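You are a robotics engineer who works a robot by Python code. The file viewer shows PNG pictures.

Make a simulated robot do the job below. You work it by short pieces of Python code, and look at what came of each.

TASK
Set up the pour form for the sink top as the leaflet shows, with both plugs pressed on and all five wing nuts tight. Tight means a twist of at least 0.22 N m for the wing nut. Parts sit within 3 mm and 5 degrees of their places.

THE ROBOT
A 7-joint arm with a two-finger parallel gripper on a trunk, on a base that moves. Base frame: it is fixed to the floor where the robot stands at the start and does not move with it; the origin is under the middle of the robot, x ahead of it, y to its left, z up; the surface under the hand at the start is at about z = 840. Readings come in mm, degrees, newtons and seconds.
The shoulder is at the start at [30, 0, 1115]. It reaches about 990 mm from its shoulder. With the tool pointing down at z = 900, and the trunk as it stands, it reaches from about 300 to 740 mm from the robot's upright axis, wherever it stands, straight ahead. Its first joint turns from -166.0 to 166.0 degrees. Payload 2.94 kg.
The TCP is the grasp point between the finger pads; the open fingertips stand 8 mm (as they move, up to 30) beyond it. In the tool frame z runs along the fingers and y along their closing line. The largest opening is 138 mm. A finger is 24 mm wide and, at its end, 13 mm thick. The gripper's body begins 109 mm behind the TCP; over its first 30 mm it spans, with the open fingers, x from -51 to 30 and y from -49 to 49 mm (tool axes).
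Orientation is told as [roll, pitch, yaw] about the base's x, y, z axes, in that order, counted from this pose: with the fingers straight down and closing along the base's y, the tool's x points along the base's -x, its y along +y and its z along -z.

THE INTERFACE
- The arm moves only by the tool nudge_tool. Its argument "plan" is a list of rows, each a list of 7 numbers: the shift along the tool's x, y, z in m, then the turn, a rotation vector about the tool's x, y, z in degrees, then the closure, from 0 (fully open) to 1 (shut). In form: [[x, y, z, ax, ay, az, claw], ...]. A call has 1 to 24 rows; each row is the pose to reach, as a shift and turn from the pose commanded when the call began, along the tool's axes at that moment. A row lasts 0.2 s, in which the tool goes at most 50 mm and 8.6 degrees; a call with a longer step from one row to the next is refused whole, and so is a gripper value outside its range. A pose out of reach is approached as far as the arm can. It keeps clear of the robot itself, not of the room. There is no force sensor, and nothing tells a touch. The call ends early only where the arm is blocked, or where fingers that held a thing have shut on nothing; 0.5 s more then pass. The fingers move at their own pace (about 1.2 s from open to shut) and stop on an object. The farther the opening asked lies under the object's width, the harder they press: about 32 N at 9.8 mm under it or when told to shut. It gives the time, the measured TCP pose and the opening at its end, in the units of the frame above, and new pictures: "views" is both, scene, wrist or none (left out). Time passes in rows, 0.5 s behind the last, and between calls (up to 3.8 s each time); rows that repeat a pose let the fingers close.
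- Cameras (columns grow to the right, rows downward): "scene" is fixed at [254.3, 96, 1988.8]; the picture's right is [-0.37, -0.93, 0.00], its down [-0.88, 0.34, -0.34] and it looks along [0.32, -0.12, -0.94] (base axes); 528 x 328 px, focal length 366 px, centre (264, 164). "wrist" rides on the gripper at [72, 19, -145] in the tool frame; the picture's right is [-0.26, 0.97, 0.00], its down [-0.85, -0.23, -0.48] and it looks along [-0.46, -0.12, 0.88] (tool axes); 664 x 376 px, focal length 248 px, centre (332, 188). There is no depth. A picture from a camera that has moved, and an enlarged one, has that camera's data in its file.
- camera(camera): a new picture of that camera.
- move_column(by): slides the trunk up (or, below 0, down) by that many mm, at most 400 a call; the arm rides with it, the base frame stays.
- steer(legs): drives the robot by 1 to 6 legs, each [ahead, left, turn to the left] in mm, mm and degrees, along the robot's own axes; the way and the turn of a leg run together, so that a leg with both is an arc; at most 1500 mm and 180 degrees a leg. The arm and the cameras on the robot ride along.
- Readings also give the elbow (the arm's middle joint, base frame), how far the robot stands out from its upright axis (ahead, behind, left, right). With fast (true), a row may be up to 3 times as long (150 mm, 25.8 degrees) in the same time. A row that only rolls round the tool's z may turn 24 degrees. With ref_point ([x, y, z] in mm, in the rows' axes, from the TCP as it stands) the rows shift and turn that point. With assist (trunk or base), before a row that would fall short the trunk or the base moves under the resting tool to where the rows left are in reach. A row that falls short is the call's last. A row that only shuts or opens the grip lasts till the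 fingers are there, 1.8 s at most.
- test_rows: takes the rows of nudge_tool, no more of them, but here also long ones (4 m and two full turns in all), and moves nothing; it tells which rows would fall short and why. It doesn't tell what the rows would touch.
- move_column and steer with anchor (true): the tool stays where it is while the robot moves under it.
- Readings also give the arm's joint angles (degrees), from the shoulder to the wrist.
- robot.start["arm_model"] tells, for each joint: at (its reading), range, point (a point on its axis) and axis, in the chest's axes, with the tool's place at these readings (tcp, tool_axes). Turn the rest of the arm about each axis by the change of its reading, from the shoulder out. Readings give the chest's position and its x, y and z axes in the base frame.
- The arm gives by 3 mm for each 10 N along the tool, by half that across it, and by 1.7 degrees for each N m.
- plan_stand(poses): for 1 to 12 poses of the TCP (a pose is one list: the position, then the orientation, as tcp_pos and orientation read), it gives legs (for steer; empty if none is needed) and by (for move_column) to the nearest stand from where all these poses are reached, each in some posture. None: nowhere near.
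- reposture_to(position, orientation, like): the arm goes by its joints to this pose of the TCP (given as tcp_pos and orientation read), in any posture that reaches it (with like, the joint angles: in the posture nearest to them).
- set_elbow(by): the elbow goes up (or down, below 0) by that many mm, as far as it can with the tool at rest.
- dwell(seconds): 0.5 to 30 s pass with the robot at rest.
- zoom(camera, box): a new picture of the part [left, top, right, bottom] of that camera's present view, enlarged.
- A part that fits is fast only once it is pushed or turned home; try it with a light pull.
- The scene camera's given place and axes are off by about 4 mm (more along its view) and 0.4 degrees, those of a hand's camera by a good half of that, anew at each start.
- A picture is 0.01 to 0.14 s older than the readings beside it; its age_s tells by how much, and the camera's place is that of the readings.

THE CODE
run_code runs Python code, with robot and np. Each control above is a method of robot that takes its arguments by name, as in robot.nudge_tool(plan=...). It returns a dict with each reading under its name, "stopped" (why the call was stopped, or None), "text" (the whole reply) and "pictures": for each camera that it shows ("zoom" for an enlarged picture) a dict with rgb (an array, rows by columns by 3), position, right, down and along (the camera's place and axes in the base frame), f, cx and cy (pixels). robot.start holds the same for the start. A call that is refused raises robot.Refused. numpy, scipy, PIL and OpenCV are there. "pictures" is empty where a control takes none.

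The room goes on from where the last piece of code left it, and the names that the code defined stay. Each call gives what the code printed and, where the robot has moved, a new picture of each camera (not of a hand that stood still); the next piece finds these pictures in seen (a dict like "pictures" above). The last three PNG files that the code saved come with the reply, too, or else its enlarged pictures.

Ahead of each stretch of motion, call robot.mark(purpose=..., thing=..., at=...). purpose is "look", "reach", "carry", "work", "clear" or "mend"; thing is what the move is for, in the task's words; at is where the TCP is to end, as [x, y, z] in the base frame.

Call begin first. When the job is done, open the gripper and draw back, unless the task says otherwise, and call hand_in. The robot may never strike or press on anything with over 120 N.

Request:
begin()

```text
The code runs in /workdir/runs/start0.
t: 0.0
tcp_pos: [373.7, 217.7, 1177.0]
orientation: [0.0, -0.1, 0.0]
grip_width: 137.9
joint angles: [-29.7, 3.5, 2.8, 96.1, -0.2, 80.5, 32.5]
elbow: [79.4, 30.8, 1471.0]
trunk travel left (down, up): [-335.0, 118.0]
robot x, y, heading: [4.2, 1.4, 0.2]
stands out: [425.0, 283.0, 311.0, 283.0]
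chest position: [0.9, 0.4, 1115.3]
chest axes: [[1.0, 0.0, 0.0], [0.0, 1.0, 0.0], [0.0, 0.0, 1.0]]
at 0 s; pictures: scene, wrist
```

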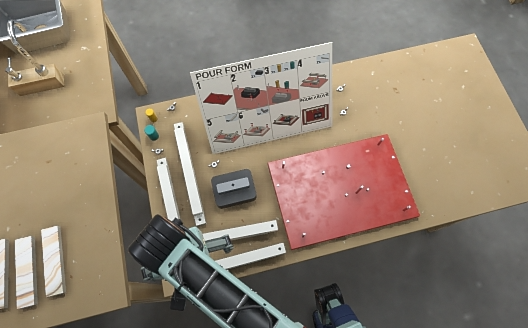

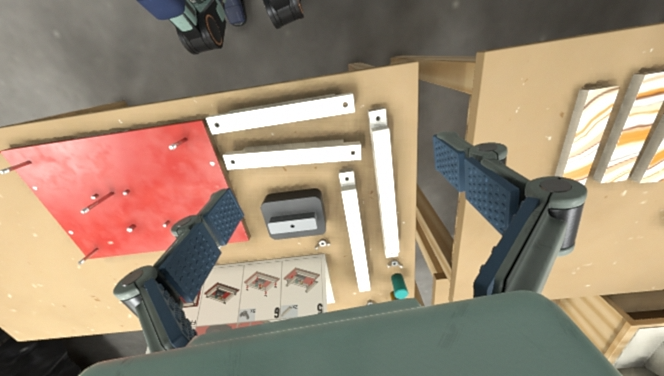

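```python
from PIL import Image
import json
def Z(cam, box, name):
    r=robot.zoom(camera=cam, box=box)
    p=r['pictures']['zoom']
    Image.fromarray(p['rgb']).save(name)
    print(p['rgb'].shape,{k:v for k,v in p.items() if k!='rgb'})
    return p
z1=Z('scene',[185,35,345,155],'a.png')
z2=Z('scene',[195,70,275,125],'b.png')
z3=Z('scene',[255,50,340,105],'c.png')
print(robot.start.keys())
print(robot.start['arm_model'])
print({k:{a:b for a,b in v.items() if a!='rgb'} for k,v in robot.start['pictures'].items()})
```

```text
(328, 528, 3) {'position': array([ 254.3,   96. , 1988.8]), 'right': array([-0.3656, -0.9308,  0.    ]), 'down': array([-0.8756,  0.3439, -0.3392]), 'along': array([ 0.3157, -0.124 , -0.9407]), 'f': 1001.9, 'cx': 261.3, 'cy': 352.6, 'age_s': 0.06}
(328, 528, 3) {'position': array([ 254.3,   96. , 1988.8]), 'right': array([-0.3656, -0.9308,  0.    ]), 'down': array([-0.8756,  0.3439, -0.3392]), 'along': array([ 0.3157, -0.124 , -0.9407]), 'f': 2185.9, 'cx': 436.9, 'cy': 560.6, 'age_s': 0.06}
(328, 528, 3) {'position': array([ 254.3,   96. , 1988.8]), 'right': array([-0.3656, -0.9308,  0.    ]), 'down': array([-0.8756,  0.3439, -0.3392]), 'along': array([ 0.3157, -0.124 , -0.9407]), 'f': 2185.9, 'cx': 64.2, 'cy': 679.9, 'age_s': 0.06}
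dict_keys(['stopped', 'text', 't', 'tcp_pos', 'orientation', 'grip_width', 'joint angles', 'elbow', 'trunk travel left (down, up)', 'robot x, y, heading', 'stands out', 'chest position', 'chest axes', 'pictures', 'arm_model'])
{'at': [-29.72, 3.48, 2.77, 96.06, -0.17, 80.46, 32.51], 'range': [[-164.0, 164.0], [-84.0, 118.0], [-147.0, 147.0], [2.0, 147.0], [-164.0, 164.0], [-115.0, 115.0], [-172.0, 172.0]], 'point': [[30.0, 0.0, -140.0], [30.0, 0.0, 0.0], [35.7, 3.3, 107.8], [77.8, 29.2, 357.3], [175.8, 91.5, 372.4], [373.7, 217.6, 333.0], [373.7, 217.6, 263.0]], 'axis': [[0.0, 0.0, -1.0], [-0.4957, 0.8685, 0.0], [0.0527, 0.0301, 0.9982], [-0.537, 0.8436, 0.0029], [0.8317, 0.53, -0.1657], [-0.5374, 0.8433, 0.0], [0.0, 0.0, -1.0]], 'slides': [False, False, False, False, False, False, False], 'tcp': [373.7, 217.6, 61.0], 'tool_axes': [[-1.0, 0.0, 0.0], [0.0, 1.0, 0.0], [0.0, 0.0, -1.0]]}
{'scene': {'position': array([ 254.3,   96. , 1988.8]), 'right': array([-0.3656, -0.9308,  0.    ]), 'down': array([-0.8756,  0.3439, -0.3392]), 'along': array([ 0.3157, -0.124 , -0.9407]), 'f': 366.5, 'cx': 264.0, 'cy': 164.0, 'age_s': 0.06}, 'wrist': {'position': array([ 301.3,  238.1, 1320.8]), 'right': array([2.626e-01, 9.649e-01, 5.000e-04]), 'down': array([ 0.8487, -0.2313,  0.4755]), 'along': array([ 0.4589, -0.1245, -0.8797]), 'f': 248.1, 'cx': 332.0, 'cy': 188.0, 'age_s': 0.034}}
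at 0 s; pictures: a.png, b.png, c.png
```

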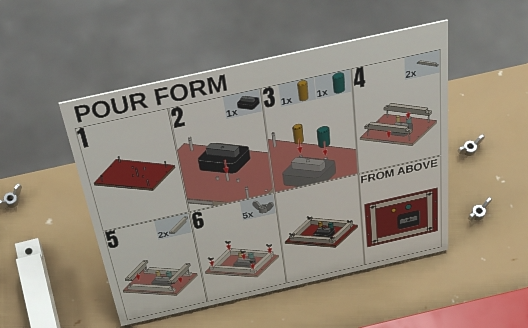

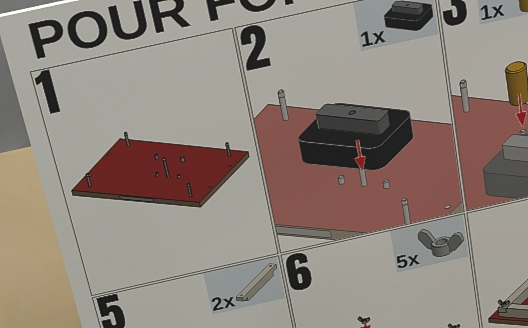

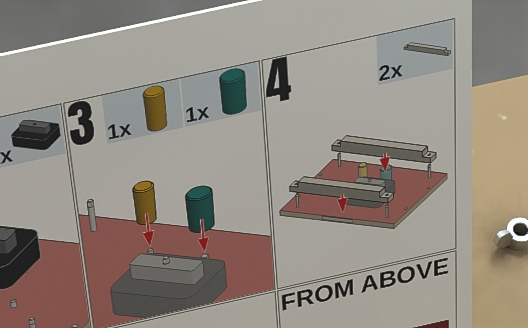

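```python
def Z(cam, box, name, up=2):
    r=robot.zoom(camera=cam, box=box)
    p=r['pictures']['zoom']
    im=Image.fromarray(p['rgb'])
    if name: im.resize((im.width*up,im.height*up),Image.LANCZOS).save(name)
    return p
z1=Z('scene',[205,110,270,152],'a.png')
z2=Z('scene',[240,103,305,145],'b.png')
z3=Z('scene',[288,92,345,134],'c.png')
```

```text
at 0 s; pictures: a.png, b.png, c.png
```

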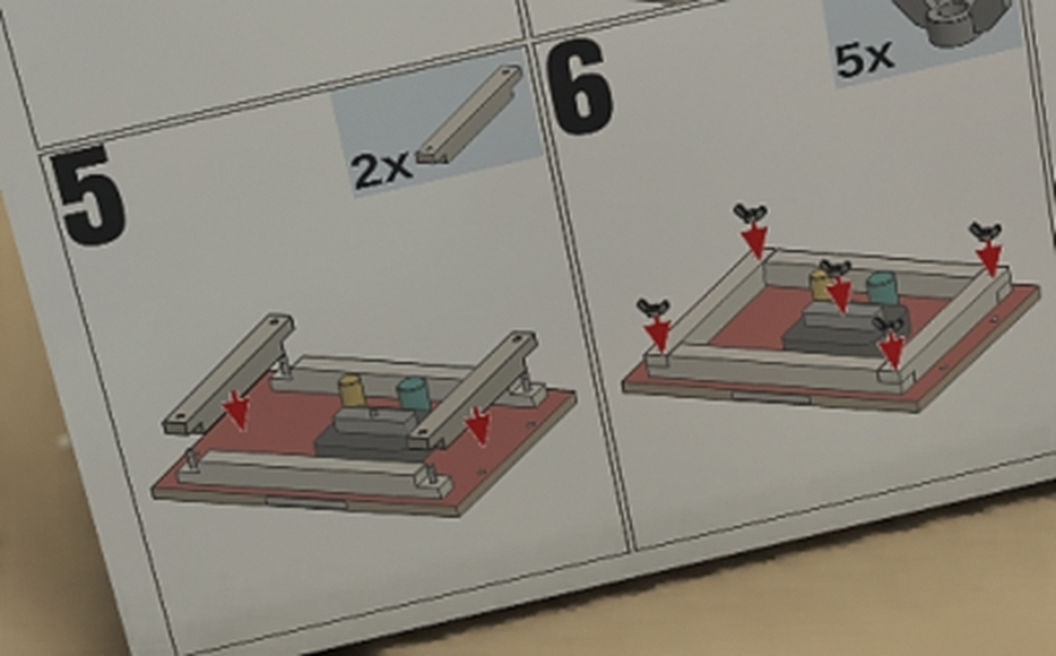

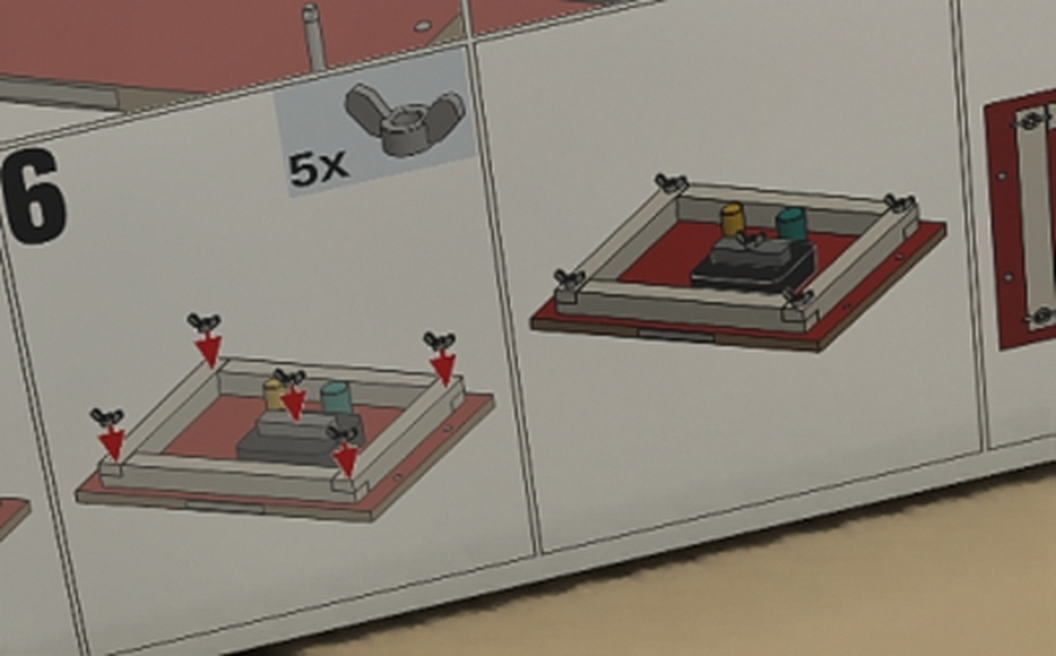

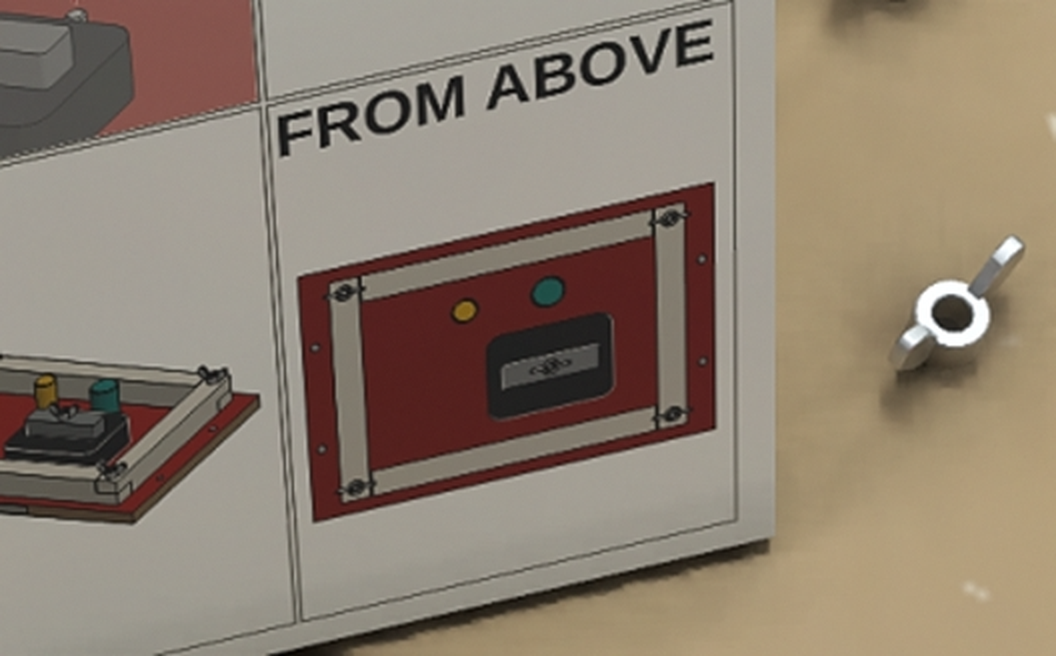

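```python
zb=Z('scene',[260,125,430,255],'a.png')
zp=Z('scene',[130,95,270,215],'b.png')
zw=Z('scene',[170,160,310,280],'c.png')
```

```text
at 0 s; pictures: a.png, b.png, c.png
```

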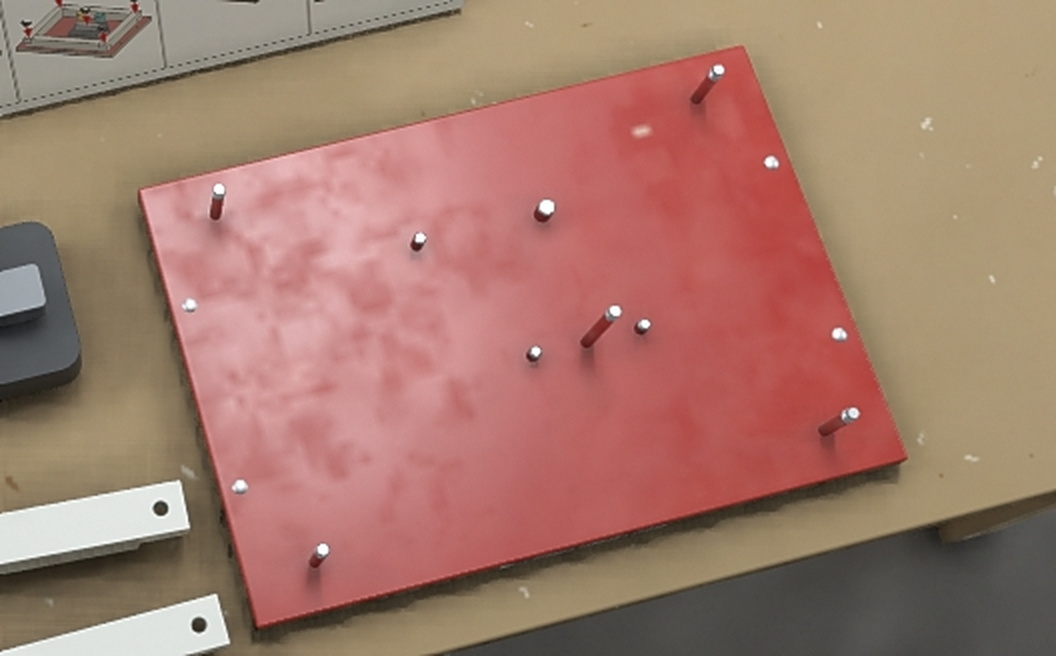

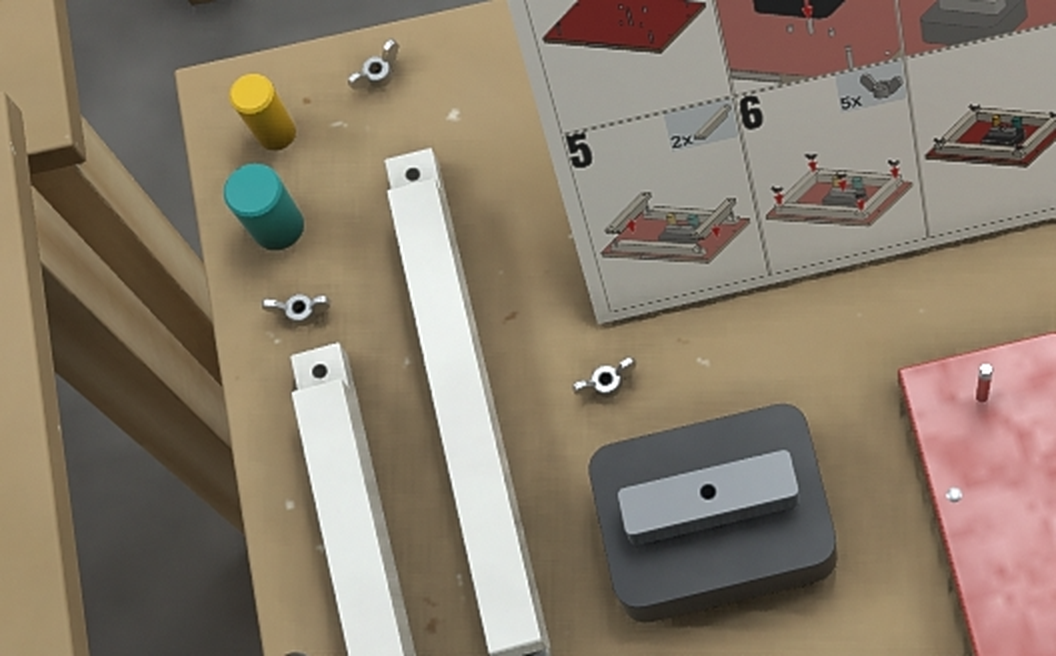

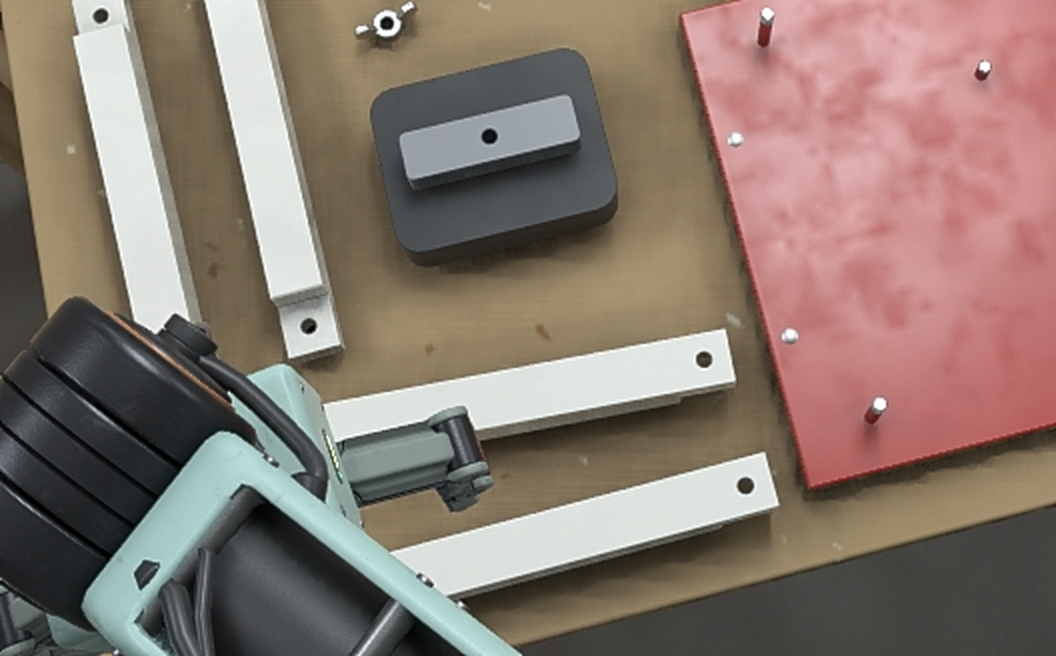

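```python
import time, cv2, pickle
t0=time.time()
r=robot.zoom(camera='wrist', box=[0,100,166,194])
p=r['pictures']['zoom']; print(time.time()-t0, p['rgb'].shape, {k:v for k,v in p.items() if k!='rgb'}); print(r['text'])
Image.fromarray(p['rgb']).resize((1328,752),Image.LANCZOS).save('a.png')
w2=Z('wrist',[240,170,406,264],'b.png')
w3=Z('wrist',[200,80,420,204],'c.png')
print(r.keys())
```

```text
0.7556960582733154 (376, 664, 3) {'position': array([ 301.3,  238.1, 1320.8]), 'right': array([2.626e-01, 9.649e-01, 5.000e-04]), 'down': array([ 0.8487, -0.2313,  0.4755]), 'along': array([ 0.4589, -0.1245, -0.8797]), 'f': 992.4, 'cx': 1328.0, 'cy': 352.0, 'age_s': 0.034}
4.00 times; it has an f, cx and cy of its own
dict_keys(['stopped', 'text', '4.00 times; it has an f, cx and cy of its own', 'pictures'])
at 0 s; pictures: a.png, b.png, c.png
```

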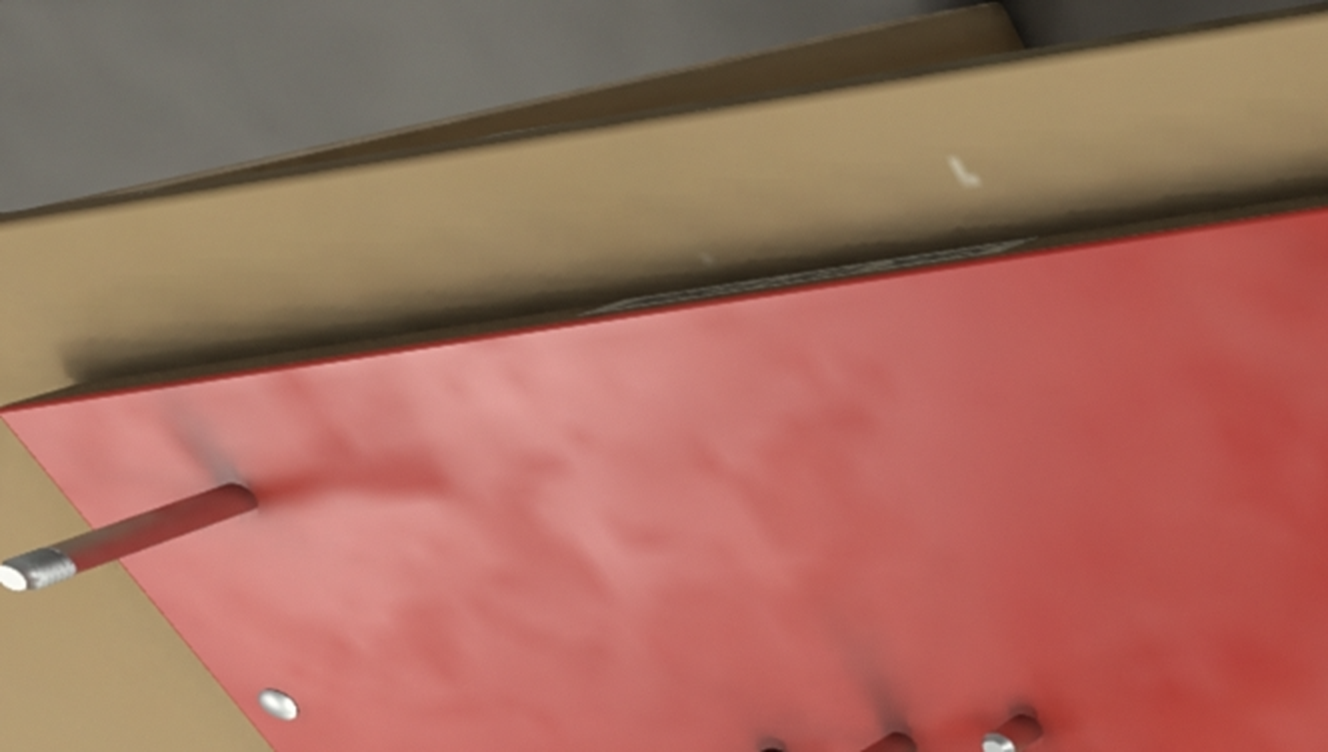

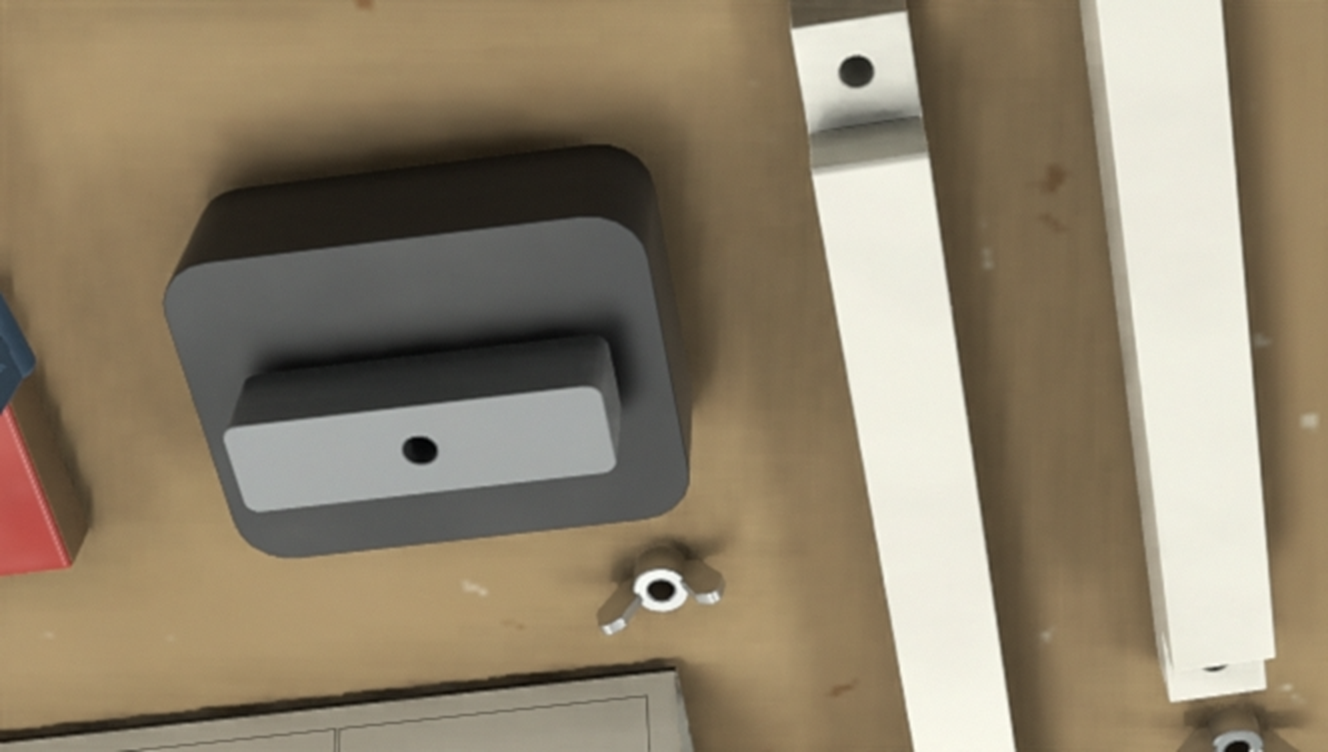

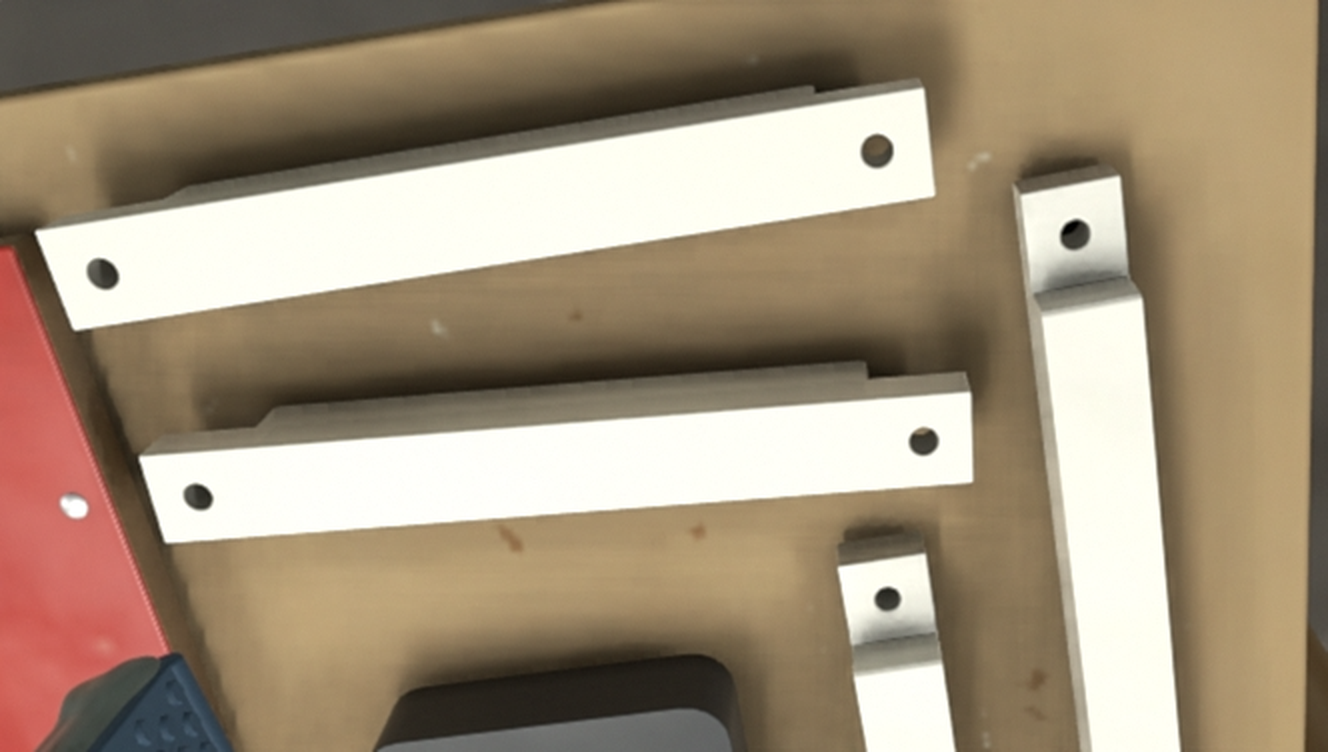

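```python
from scipy.spatial.transform import Rotation as Rot
from scipy.optimize import least_squares
np.set_printoptions(precision=2,suppress=True,linewidth=150)
SZ={'scene':(528,328,366.5),'wrist':(664,376,248.1)}
VIEWS={}
last=dict(robot.start)
def mosaic(cam,box,s,name):
    W,H,f0=SZ[cam]
    l,t,r_,b=box
    tw,th=W/s,H/s
    out=np.zeros((int(H*s),int(W*s),3),np.uint8)
    nx=max(1,int(np.ceil((r_-l-2)/(tw-2)))); ny=max(1,int(np.ceil((b-t-2)/(th-2))))
    xs=np.linspace(l,r_-tw,nx) if nx>1 else [(l+r_-tw)/2]
    ys=np.linspace(t,b-th,ny) if ny>1 else [(t+b-th)/2]
    for y in ys:
        for x in xs:
            x=min(max(x,0),W-tw); y=min(max(y,0),H-th)
            p=robot.zoom(camera=cam,box=[float(x),float(y),float(x+tw),float(y+th)])['pictures']['zoom']
            k=f0*s/p['f']
            # continuous coords: U=k*(u-cx)+W*s/2 ; index = cont-0.5
            M=np.array([[k,0,k*(0.5-p['cx'])+W*s/2-0.5],[0,k,k*(0.5-p['cy'])+H*s/2-0.5]])
            wimg=cv2.warpAffine(p['rgb'],M,(out.shape[1],out.shape[0]),flags=cv2.INTER_CUBIC,borderMode=cv2.BORDER_REPLICATE)
            m=cv2.warpAffine(np.ones((H,W),np.uint8),M,(out.shape[1],out.shape[0]),flags=cv2.INTER_NEAREST)>0
            out[m]=wimg[m]
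    v=dict(cam=cam,rgb=out,s=s,f=f0*s,cx=W*s/2,cy=H*s/2,pos=np.array(p['position']),R=np.array([p['right'],p['down'],p['along']]).T,
           tcp=np.array(last['tcp_pos']),ori=np.array(last['orientation']),grip=last['grip_width'],q=last['joint angles'])
    U,_,Vt=np.linalg.svd(v['R']); v['R']=U@Vt
    v['pos0']=v['pos'].copy(); v['R0']=v['R'].copy()
    VIEWS[name]=v
    pickle.dump(v,open(name+'.pkl','wb'))
    return v
def proj(v,P):
    P=np.asarray(P,float); c=(P-v['pos'])@v['R']
    return np.stack([v['f']*c[...,0]/c[...,2]+v['cx'],v['f']*c[...,1]/c[...,2]+v['cy']],-1)
def ray(v,uv):
    uv=np.asarray(uv,float); d=np.stack([(uv[...,0]-v['cx'])/v['f'],(uv[...,1]-v['cy'])/v['f'],np.ones(uv.shape[:-1])],-1)@v['R'].T
    return d/np.linalg.norm(d,axis=-1,keepdims=True)
def atz(v,uv,z):
    d=ray(v,uv); return v['pos']+d*((z-v['pos'][2])/d[...,2])[...,None]
def tri(obs):
    A=np.zeros((3,3));b=np.zeros(3)
    for v,uv in obs:
        d=ray(v,uv);M=np.eye(3)-np.outer(d,d);A+=M;b+=M@v['pos']
    P=np.linalg.solve(A,b)
    return P,np.array([np.linalg.norm(np.cross(P-v['pos'],ray(v,uv))) for v,uv in obs])
def crop(v,box,k=1,pts=None,lines=None,tick=50):
    l,t,r_,b=[int(x) for x in box]
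    M=np.array([[k,0,k*(0.5-l)-0.5],[0,k,k*(0.5-t)-0.5]],float)
    im=cv2.warpAffine(v['rgb'],M,(int((r_-l)*k),int((b-t)*k)),flags=cv2.INTER_CUBIC if k>=1 else cv2.INTER_AREA).copy()
    if tick:
        for x in range((l//tick+1)*tick,r_,tick):
            X=int((x-l)*k); cv2.line(im,(X,0),(X,8),(0,255,255),1); cv2.putText(im,str(x),(X-14,20),0,0.38,(0,255,255),1)
        for y in range((t//tick+1)*tick,b,tick):
            Y=int((y-t)*k); cv2.line(im,(0,Y),(8,Y),(0,255,255),1); cv2.putText(im,str(y),(10,Y+4),0,0.38,(0,255,255),1)
    if lines is not None:
        for L in lines:
            q=np.round(((np.asarray(L)-[l,t])*k-0.5)*16).astype(np.int32)
            cv2.polylines(im,[q],False,(0,255,0),1,cv2.LINE_AA,4)
    if pts is not None:
        for p in pts:
            q=np.round((np.asarray(p)-[l,t])*k-0.5).astype(int)
            cv2.drawMarker(im,(int(q[0]),int(q[1])),(255,0,255),cv2.MARKER_CROSS,9,1)
    return im
def save(im,name): Image.fromarray(im).save(name)
def sheet(ims,nc):
    h=max(i.shape[0] for i in ims);w=max(i.shape[1] for i in ims)
    nr=(len(ims)+nc-1)//nc
    o=np.zeros((nr*(h+2),nc*(w+2),3),np.uint8)
    for i,im in enumerate(ims): o[i//nc*(h+2):i//nc*(h+2)+im.shape[0],i%nc*(w+2):i%nc*(w+2)+im.shape[1]]=im
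    return o
t0=time.time()
S0=mosaic('scene',[130,35,440,285],6,'S0'); print(time.time()-t0)
W0=mosaic('wrist',[0,50,600,320],6,'W0'); print(time.time()-t0)
save(crop(S0,[780,210,2640,1710],0.7,tick=100),'a.png')
save(crop(W0,[0,300,2700,1920],0.55,tick=100),'b.png')
```

```text
14.282320976257324
42.29973220825195
at 0 s; pictures: a.png, b.png
```

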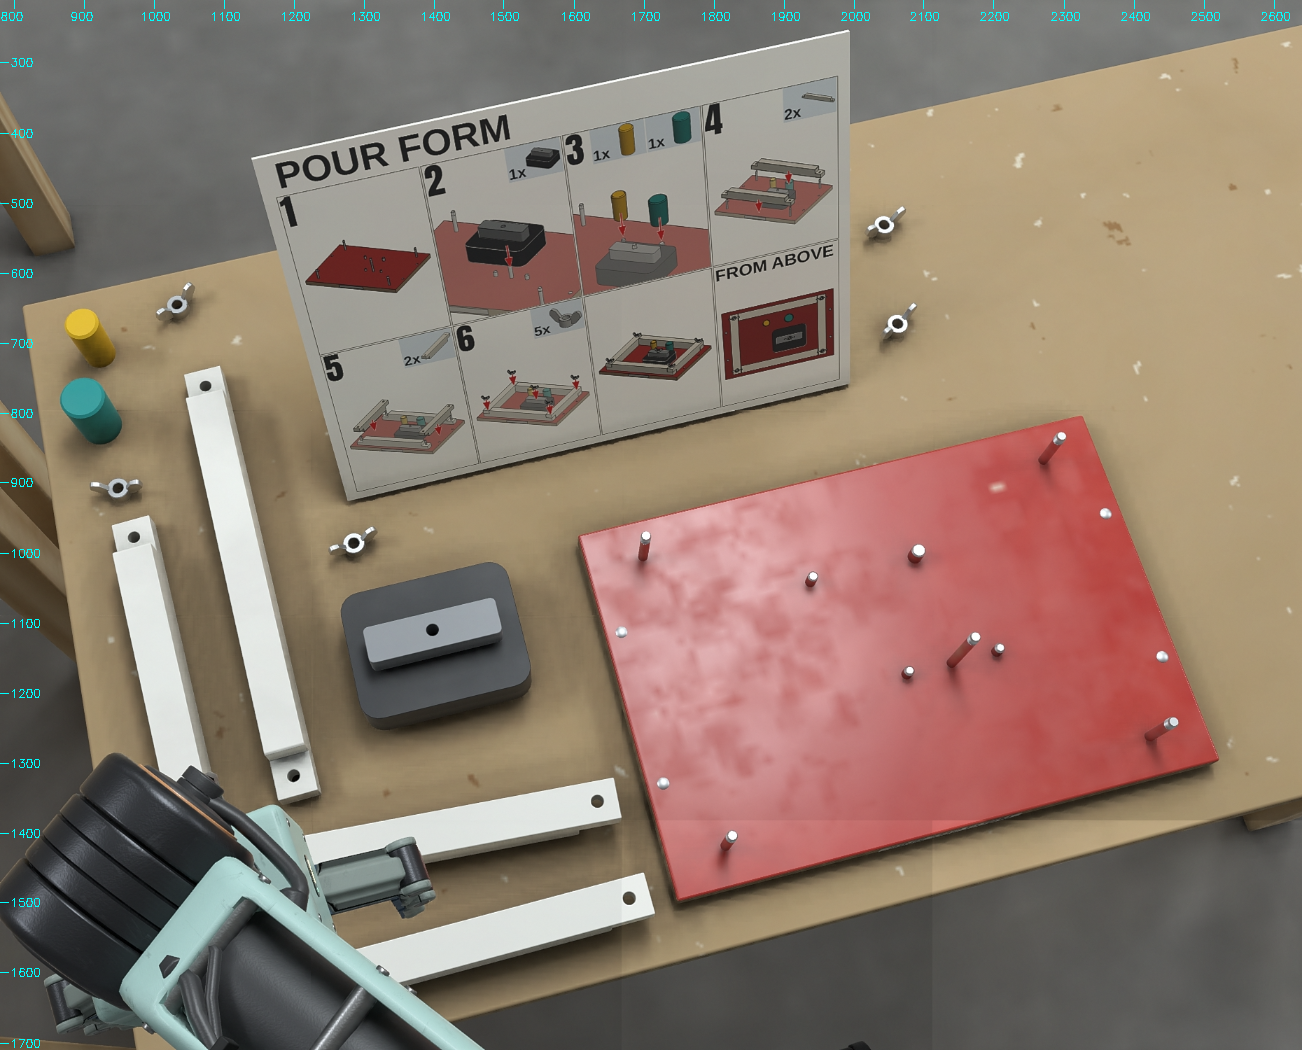

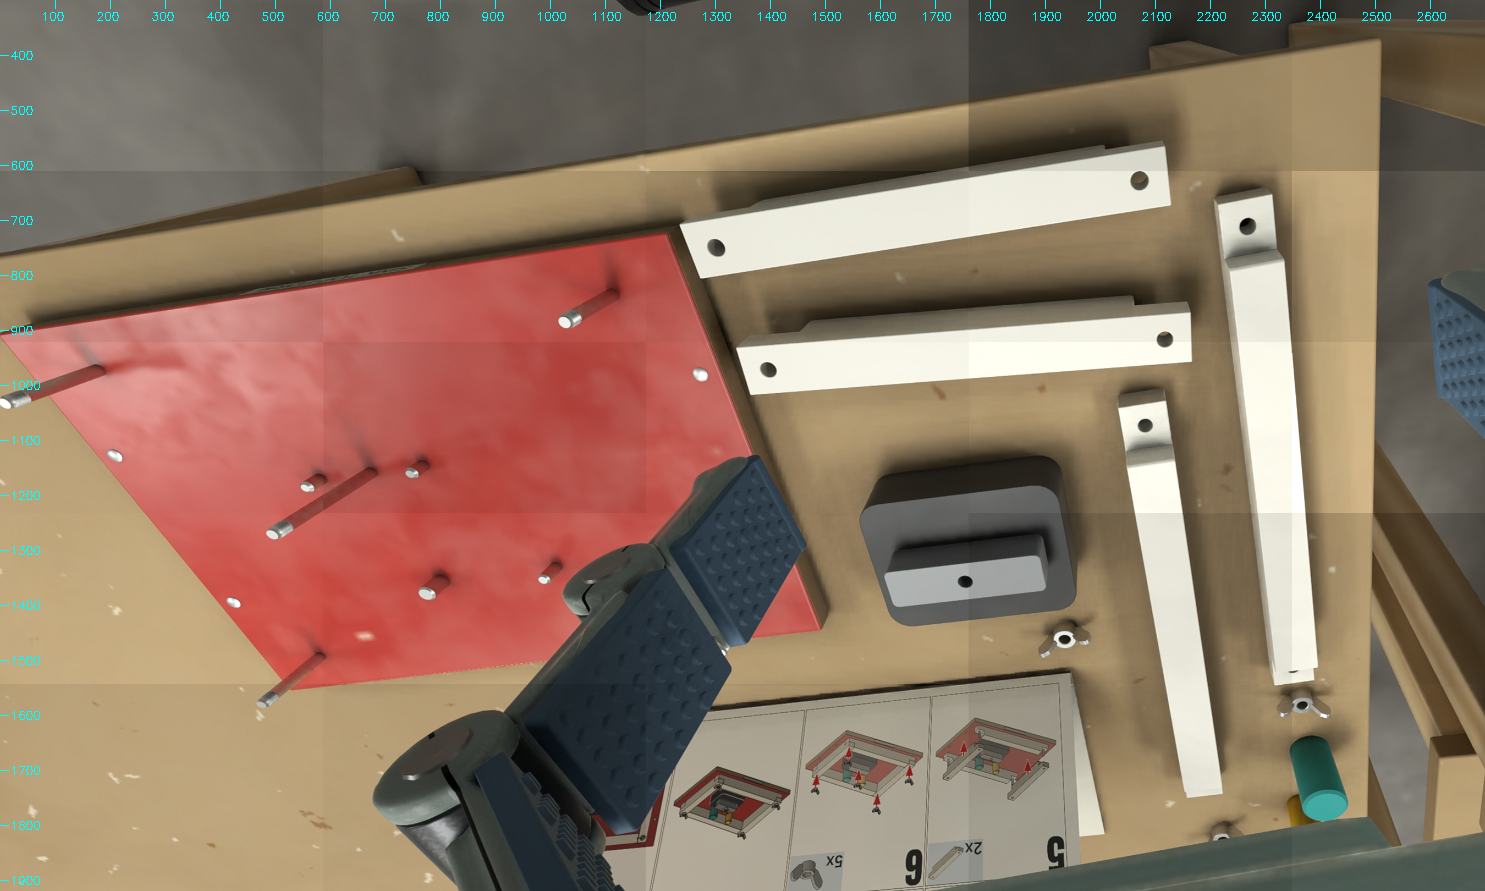

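```python
from scipy.ndimage import map_coordinates, gaussian_filter
def fitell(v,c,r,sign,ch=None,rng=(0.5,1.6),it=2,angs=None):
    # sign +1: bright inside ; -1: dark inside
    c=np.array(c,float); R_=int(r*2.5+12)
    l,t=max(int(c[0])-R_,0),max(int(c[1])-R_,0)
    sub=v['rgb'][t:t+2*R_,l:l+2*R_].astype(float)
    g=sub.mean(2) if ch is None else sub@np.array(ch,float)
    g=gaussian_filter(g,0.8)
    a=np.linspace(0,2*np.pi,48,endpoint=False) if angs is None else np.radians(angs)
    rad=np.full(len(a),float(r)); 
    for i in range(it):
        fr=np.linspace(rng[0],rng[1],80) if i==0 else np.linspace(0.72,1.28,60)
        rs=rad[:,None]*fr[None]
        X=c[0]+rs*np.cos(a)[:,None];Y=c[1]+rs*np.sin(a)[:,None]
        pr=map_coordinates(g,[Y-t-0.5,X-l-0.5],order=3,mode='nearest')
        d=-sign*np.gradient(pr,axis=1); j=d.argmax(1)
        P=np.stack([X[np.arange(len(a)),j],Y[np.arange(len(a)),j]],1)
        keep=np.ones(len(a),bool)
        for _ in range(4):
            (cx,cy),(w,h),an=cv2.fitEllipse((P[keep]-[l,t]).astype(np.float32)); cc=np.array([cx+l,cy+t])
            an_=np.radians(an); Q=(P-cc)@np.array([[np.cos(an_),-np.sin(an_)],[np.sin(an_),np.cos(an_)]])
            e=(np.hypot(Q[:,0]/(w/2),Q[:,1]/(h/2))-1)*(w+h)/4
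            keep=np.abs(e)<max(0.4,2.5*np.median(np.abs(e)))
        c=cc; rad=1/np.hypot(np.cos(a-an_)/(w/2),np.sin(a-an_)/(h/2))
    return dict(c=c,w=w,h=h,an=an,rms=e[keep].std(),n=keep.sum())
def ellpts(e):
    a=np.linspace(0,2*np.pi,40);an=np.radians(e['an'])
    return e['c']+np.stack([e['w']/2*np.cos(a),e['h']/2*np.sin(a)],1)@np.array([[np.cos(an),np.sin(an)],[-np.sin(an),np.cos(an)]])
OBS={}
def measure(name,items,fn,half=None,nc=7):
    v=VIEWS[name];ims=[]
    for k,it in items.items():
        c,r,sg=it[:3]; ch=it[3] if len(it)>3 else ((0,.5,.5) if sg>0 else None)
        try: e=fitell(v,c,r,sg,ch)
        except Exception as ex: print(k,'fail');continue
        OBS.setdefault(name,{})[k]=e
        hf=half or max(24,int(r*2.2))
        im=crop(v,[int(c[0])-hf,int(c[1])-hf,int(c[0])+hf,int(c[1])+hf],170/(2*hf),pts=[e['c']],lines=[ellpts(e)],tick=0)
        cv2.putText(im,k,(2,12),0,0.45,(255,255,0),1);ims.append(im)
    save(sheet(ims,nc),fn)
s=lambda x,y:(780+x/0.7,210+y/0.7)
w=lambda x,y:(x/0.55,300+y/0.55)
measure('S0',dict(sFL=(s(646,536),5.5,1),sFR=(s(1061,436),5.5,1),sNL=(s(732.5,835),5.5,1),sNR=(s(1174,722),5.5,1),sC=(s(975.5,636.5),5.5,1),pY=(s(813,576),5,1),pT=(s(919,550),7.5,1),dL=(s(909.5,670.5),5,1),dR=(s(1000,648),5,1),
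 kLF=(s(622,632),8,1),kLN=(s(663,783),8,1),kRF=(s(1105.5,513),8,1),kRN=(s(1162,656.5),8,1),bH=(s(432.5,630),9,-1),Af=(s(205.5,386),8,-1),An=(s(293.5,776),9,-1),Bf=(s(134,537),8,-1),Cr=(s(597.5,801),9,-1),Dr=(s(629,898),9,-1),
 n1=(s(353.5,543),8,-1),n2=(s(118,488),8,-1),n3=(s(177,305),8,-1),n4=(s(897.5,324),8,-1),n5=(s(884,225),8,-1),Y=(s(82,322),20,1,(.5,.5,-1)),T=(s(83,397),28,1,(-.5,.5,.5))),'a.png')
measure('W0',dict(sFR=(w(262,705),8,1),sNL=(w(565.5,322),11,1),sC=(w(273,534),10,1),pY=(w(543.5,579.5),8,1),pT=(w(427,594),12,1),dL=(w(411.5,473),9,1),dR=(w(307,487),9,1),
 kLN=(w(700.5,374.5),12,1),kRF=(w(233.5,602.5),11,1),kRN=(w(115,455.5),12,1),bH=(w(965.5,581.5),12,-1),An=(w(1145,425.5),13,-1),Bn=(w(1247.5,226),15,-1),Cr=(w(768.5,369.5),14,-1),Dr=(w(716,247.5),16,-1),Cl=(w(1165,339.5),14,-1),Dl=(w(1139.5,181),17,-1),
 n1=(w(1064.5,639),10,-1),n2=(w(1302.5,705),10,-1),T=(w(1325,805),34,1,(0,.5,.5))),'b.png')
for k in OBS['W0']:
    if k in OBS['S0']:
        P,e=tri([(S0,OBS['S0'][k]['c']),(W0,OBS['W0'][k]['c'])]);print(k,P,e)
```

```text
sFR [ 559.95 -438.13  898.71] [0.25 0.25]
sNL [370.39 -79.51 894.24] [1.86 1.86]
sC [ 434.64 -294.97  922.84] [1.11 1.11]
pY [ 535.72 -222.78  860.56] [0.28 0.28]
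pT [ 524.6  -307.65  862.11] [0.33 0.33]
dL [ 440.1  -260.66  856.95] [1.3 1.3]
dR [ 430.57 -330.81  859.39] [1.39 1.39]
kLN [432.05 -55.52 840.58] [1.96 1.96]
kRF [ 501.03 -463.52  849.06] [0.75 0.75]
kRN [ 380.3  -447.5   849.63] [1.43 1.43]
bH [596.3   67.67 885.06] [1.46 1.46]
An [544.44 204.57 826.61] [2.31 2.31]
Cr [434.04  -2.68 859.67] [1.2 1.2]
Dr [359.61   2.32 860.85] [2.21 2.21]
n1 [704.01 101.54 832.43] [2.67 2.67]
n2 [815.12 265.36 838.2 ] [4.69 4.69]
T [876.21 264.03 885.3 ] [4.99 4.99]
at 0 s; pictures: a.png, b.png
```

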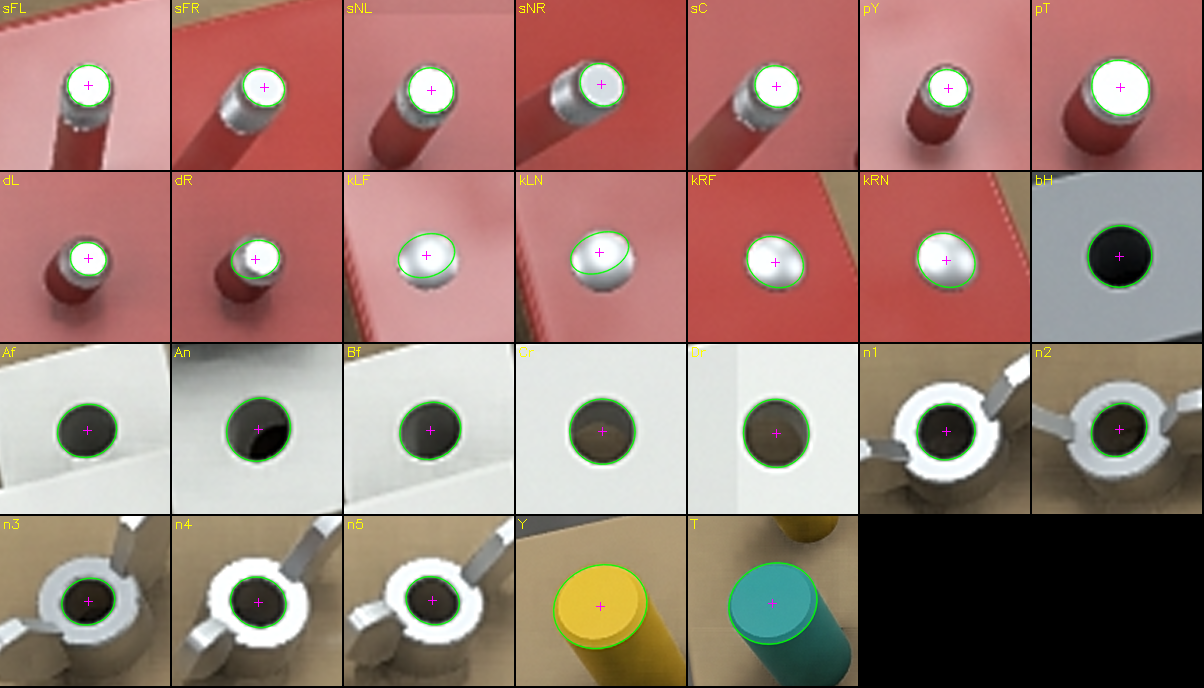

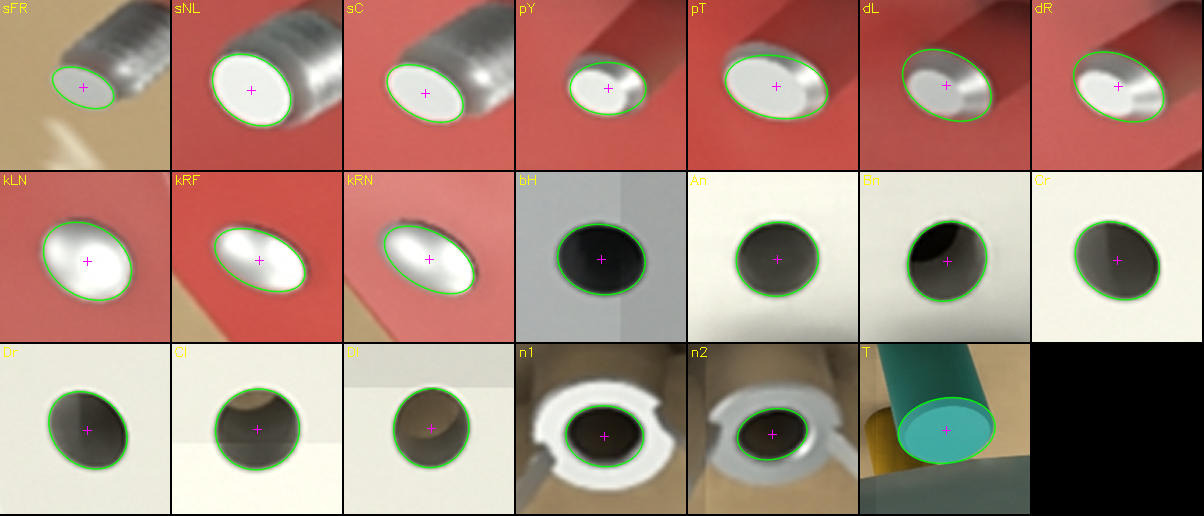

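```python
a=Z('wrist',[90,0,420,187],'a.png')
b=Z('scene',[220,190,442,328],'b.png')
c=Z('scene',[40,110,300,328],'c.png')
for nm,uv in dict(tabNL=w(1381,39),tab2=w(0,255),tabFL=w(1368,815)).items(): print(nm,atz(W0,uv,835))
for nm,uv in dict(tabFL=s(24,306),tabN=s(470,1012),tabN2=s(1300,795),leafBL=s(348,500),leafBR=s(849,385)).items(): print(nm,atz(S0,uv,835))
print(robot.plan_stand(poses=[[940,255,880,0,0,0],[940,255,950,0,0,0]]))
print(robot.plan_stand(poses=[[596,68,880,0,0,80],[434,-295,900,0,0,80]]))
```

```text
tabNL [352.77 380.85 835.  ]
tab2 [ 252.42 -424.28  835.  ]
tabFL [967.03 306.89 835.  ]
tabFL [1004.42  289.58  835.  ]
tabN [331.96 137.06 835.  ]
tabN2 [ 250.36 -498.21  835.  ]
leafBL [737.99  91.71 835.  ]
leafBR [ 683.31 -326.85  835.  ]
{'stopped': None, 'text': 'legs: [[1125.0, -75.0, 0.0]]\nby: 0.0', 'legs': [[1125.0, -75.0, 0.0]], 'by': 0.0, 'pictures': {}}
{'stopped': None, 'text': 'legs: []\nby: 0.0', 'legs': [], 'by': 0.0, 'pictures': {}}
at 0 s; pictures: scene, wrist, a.png, b.png, c.png
```

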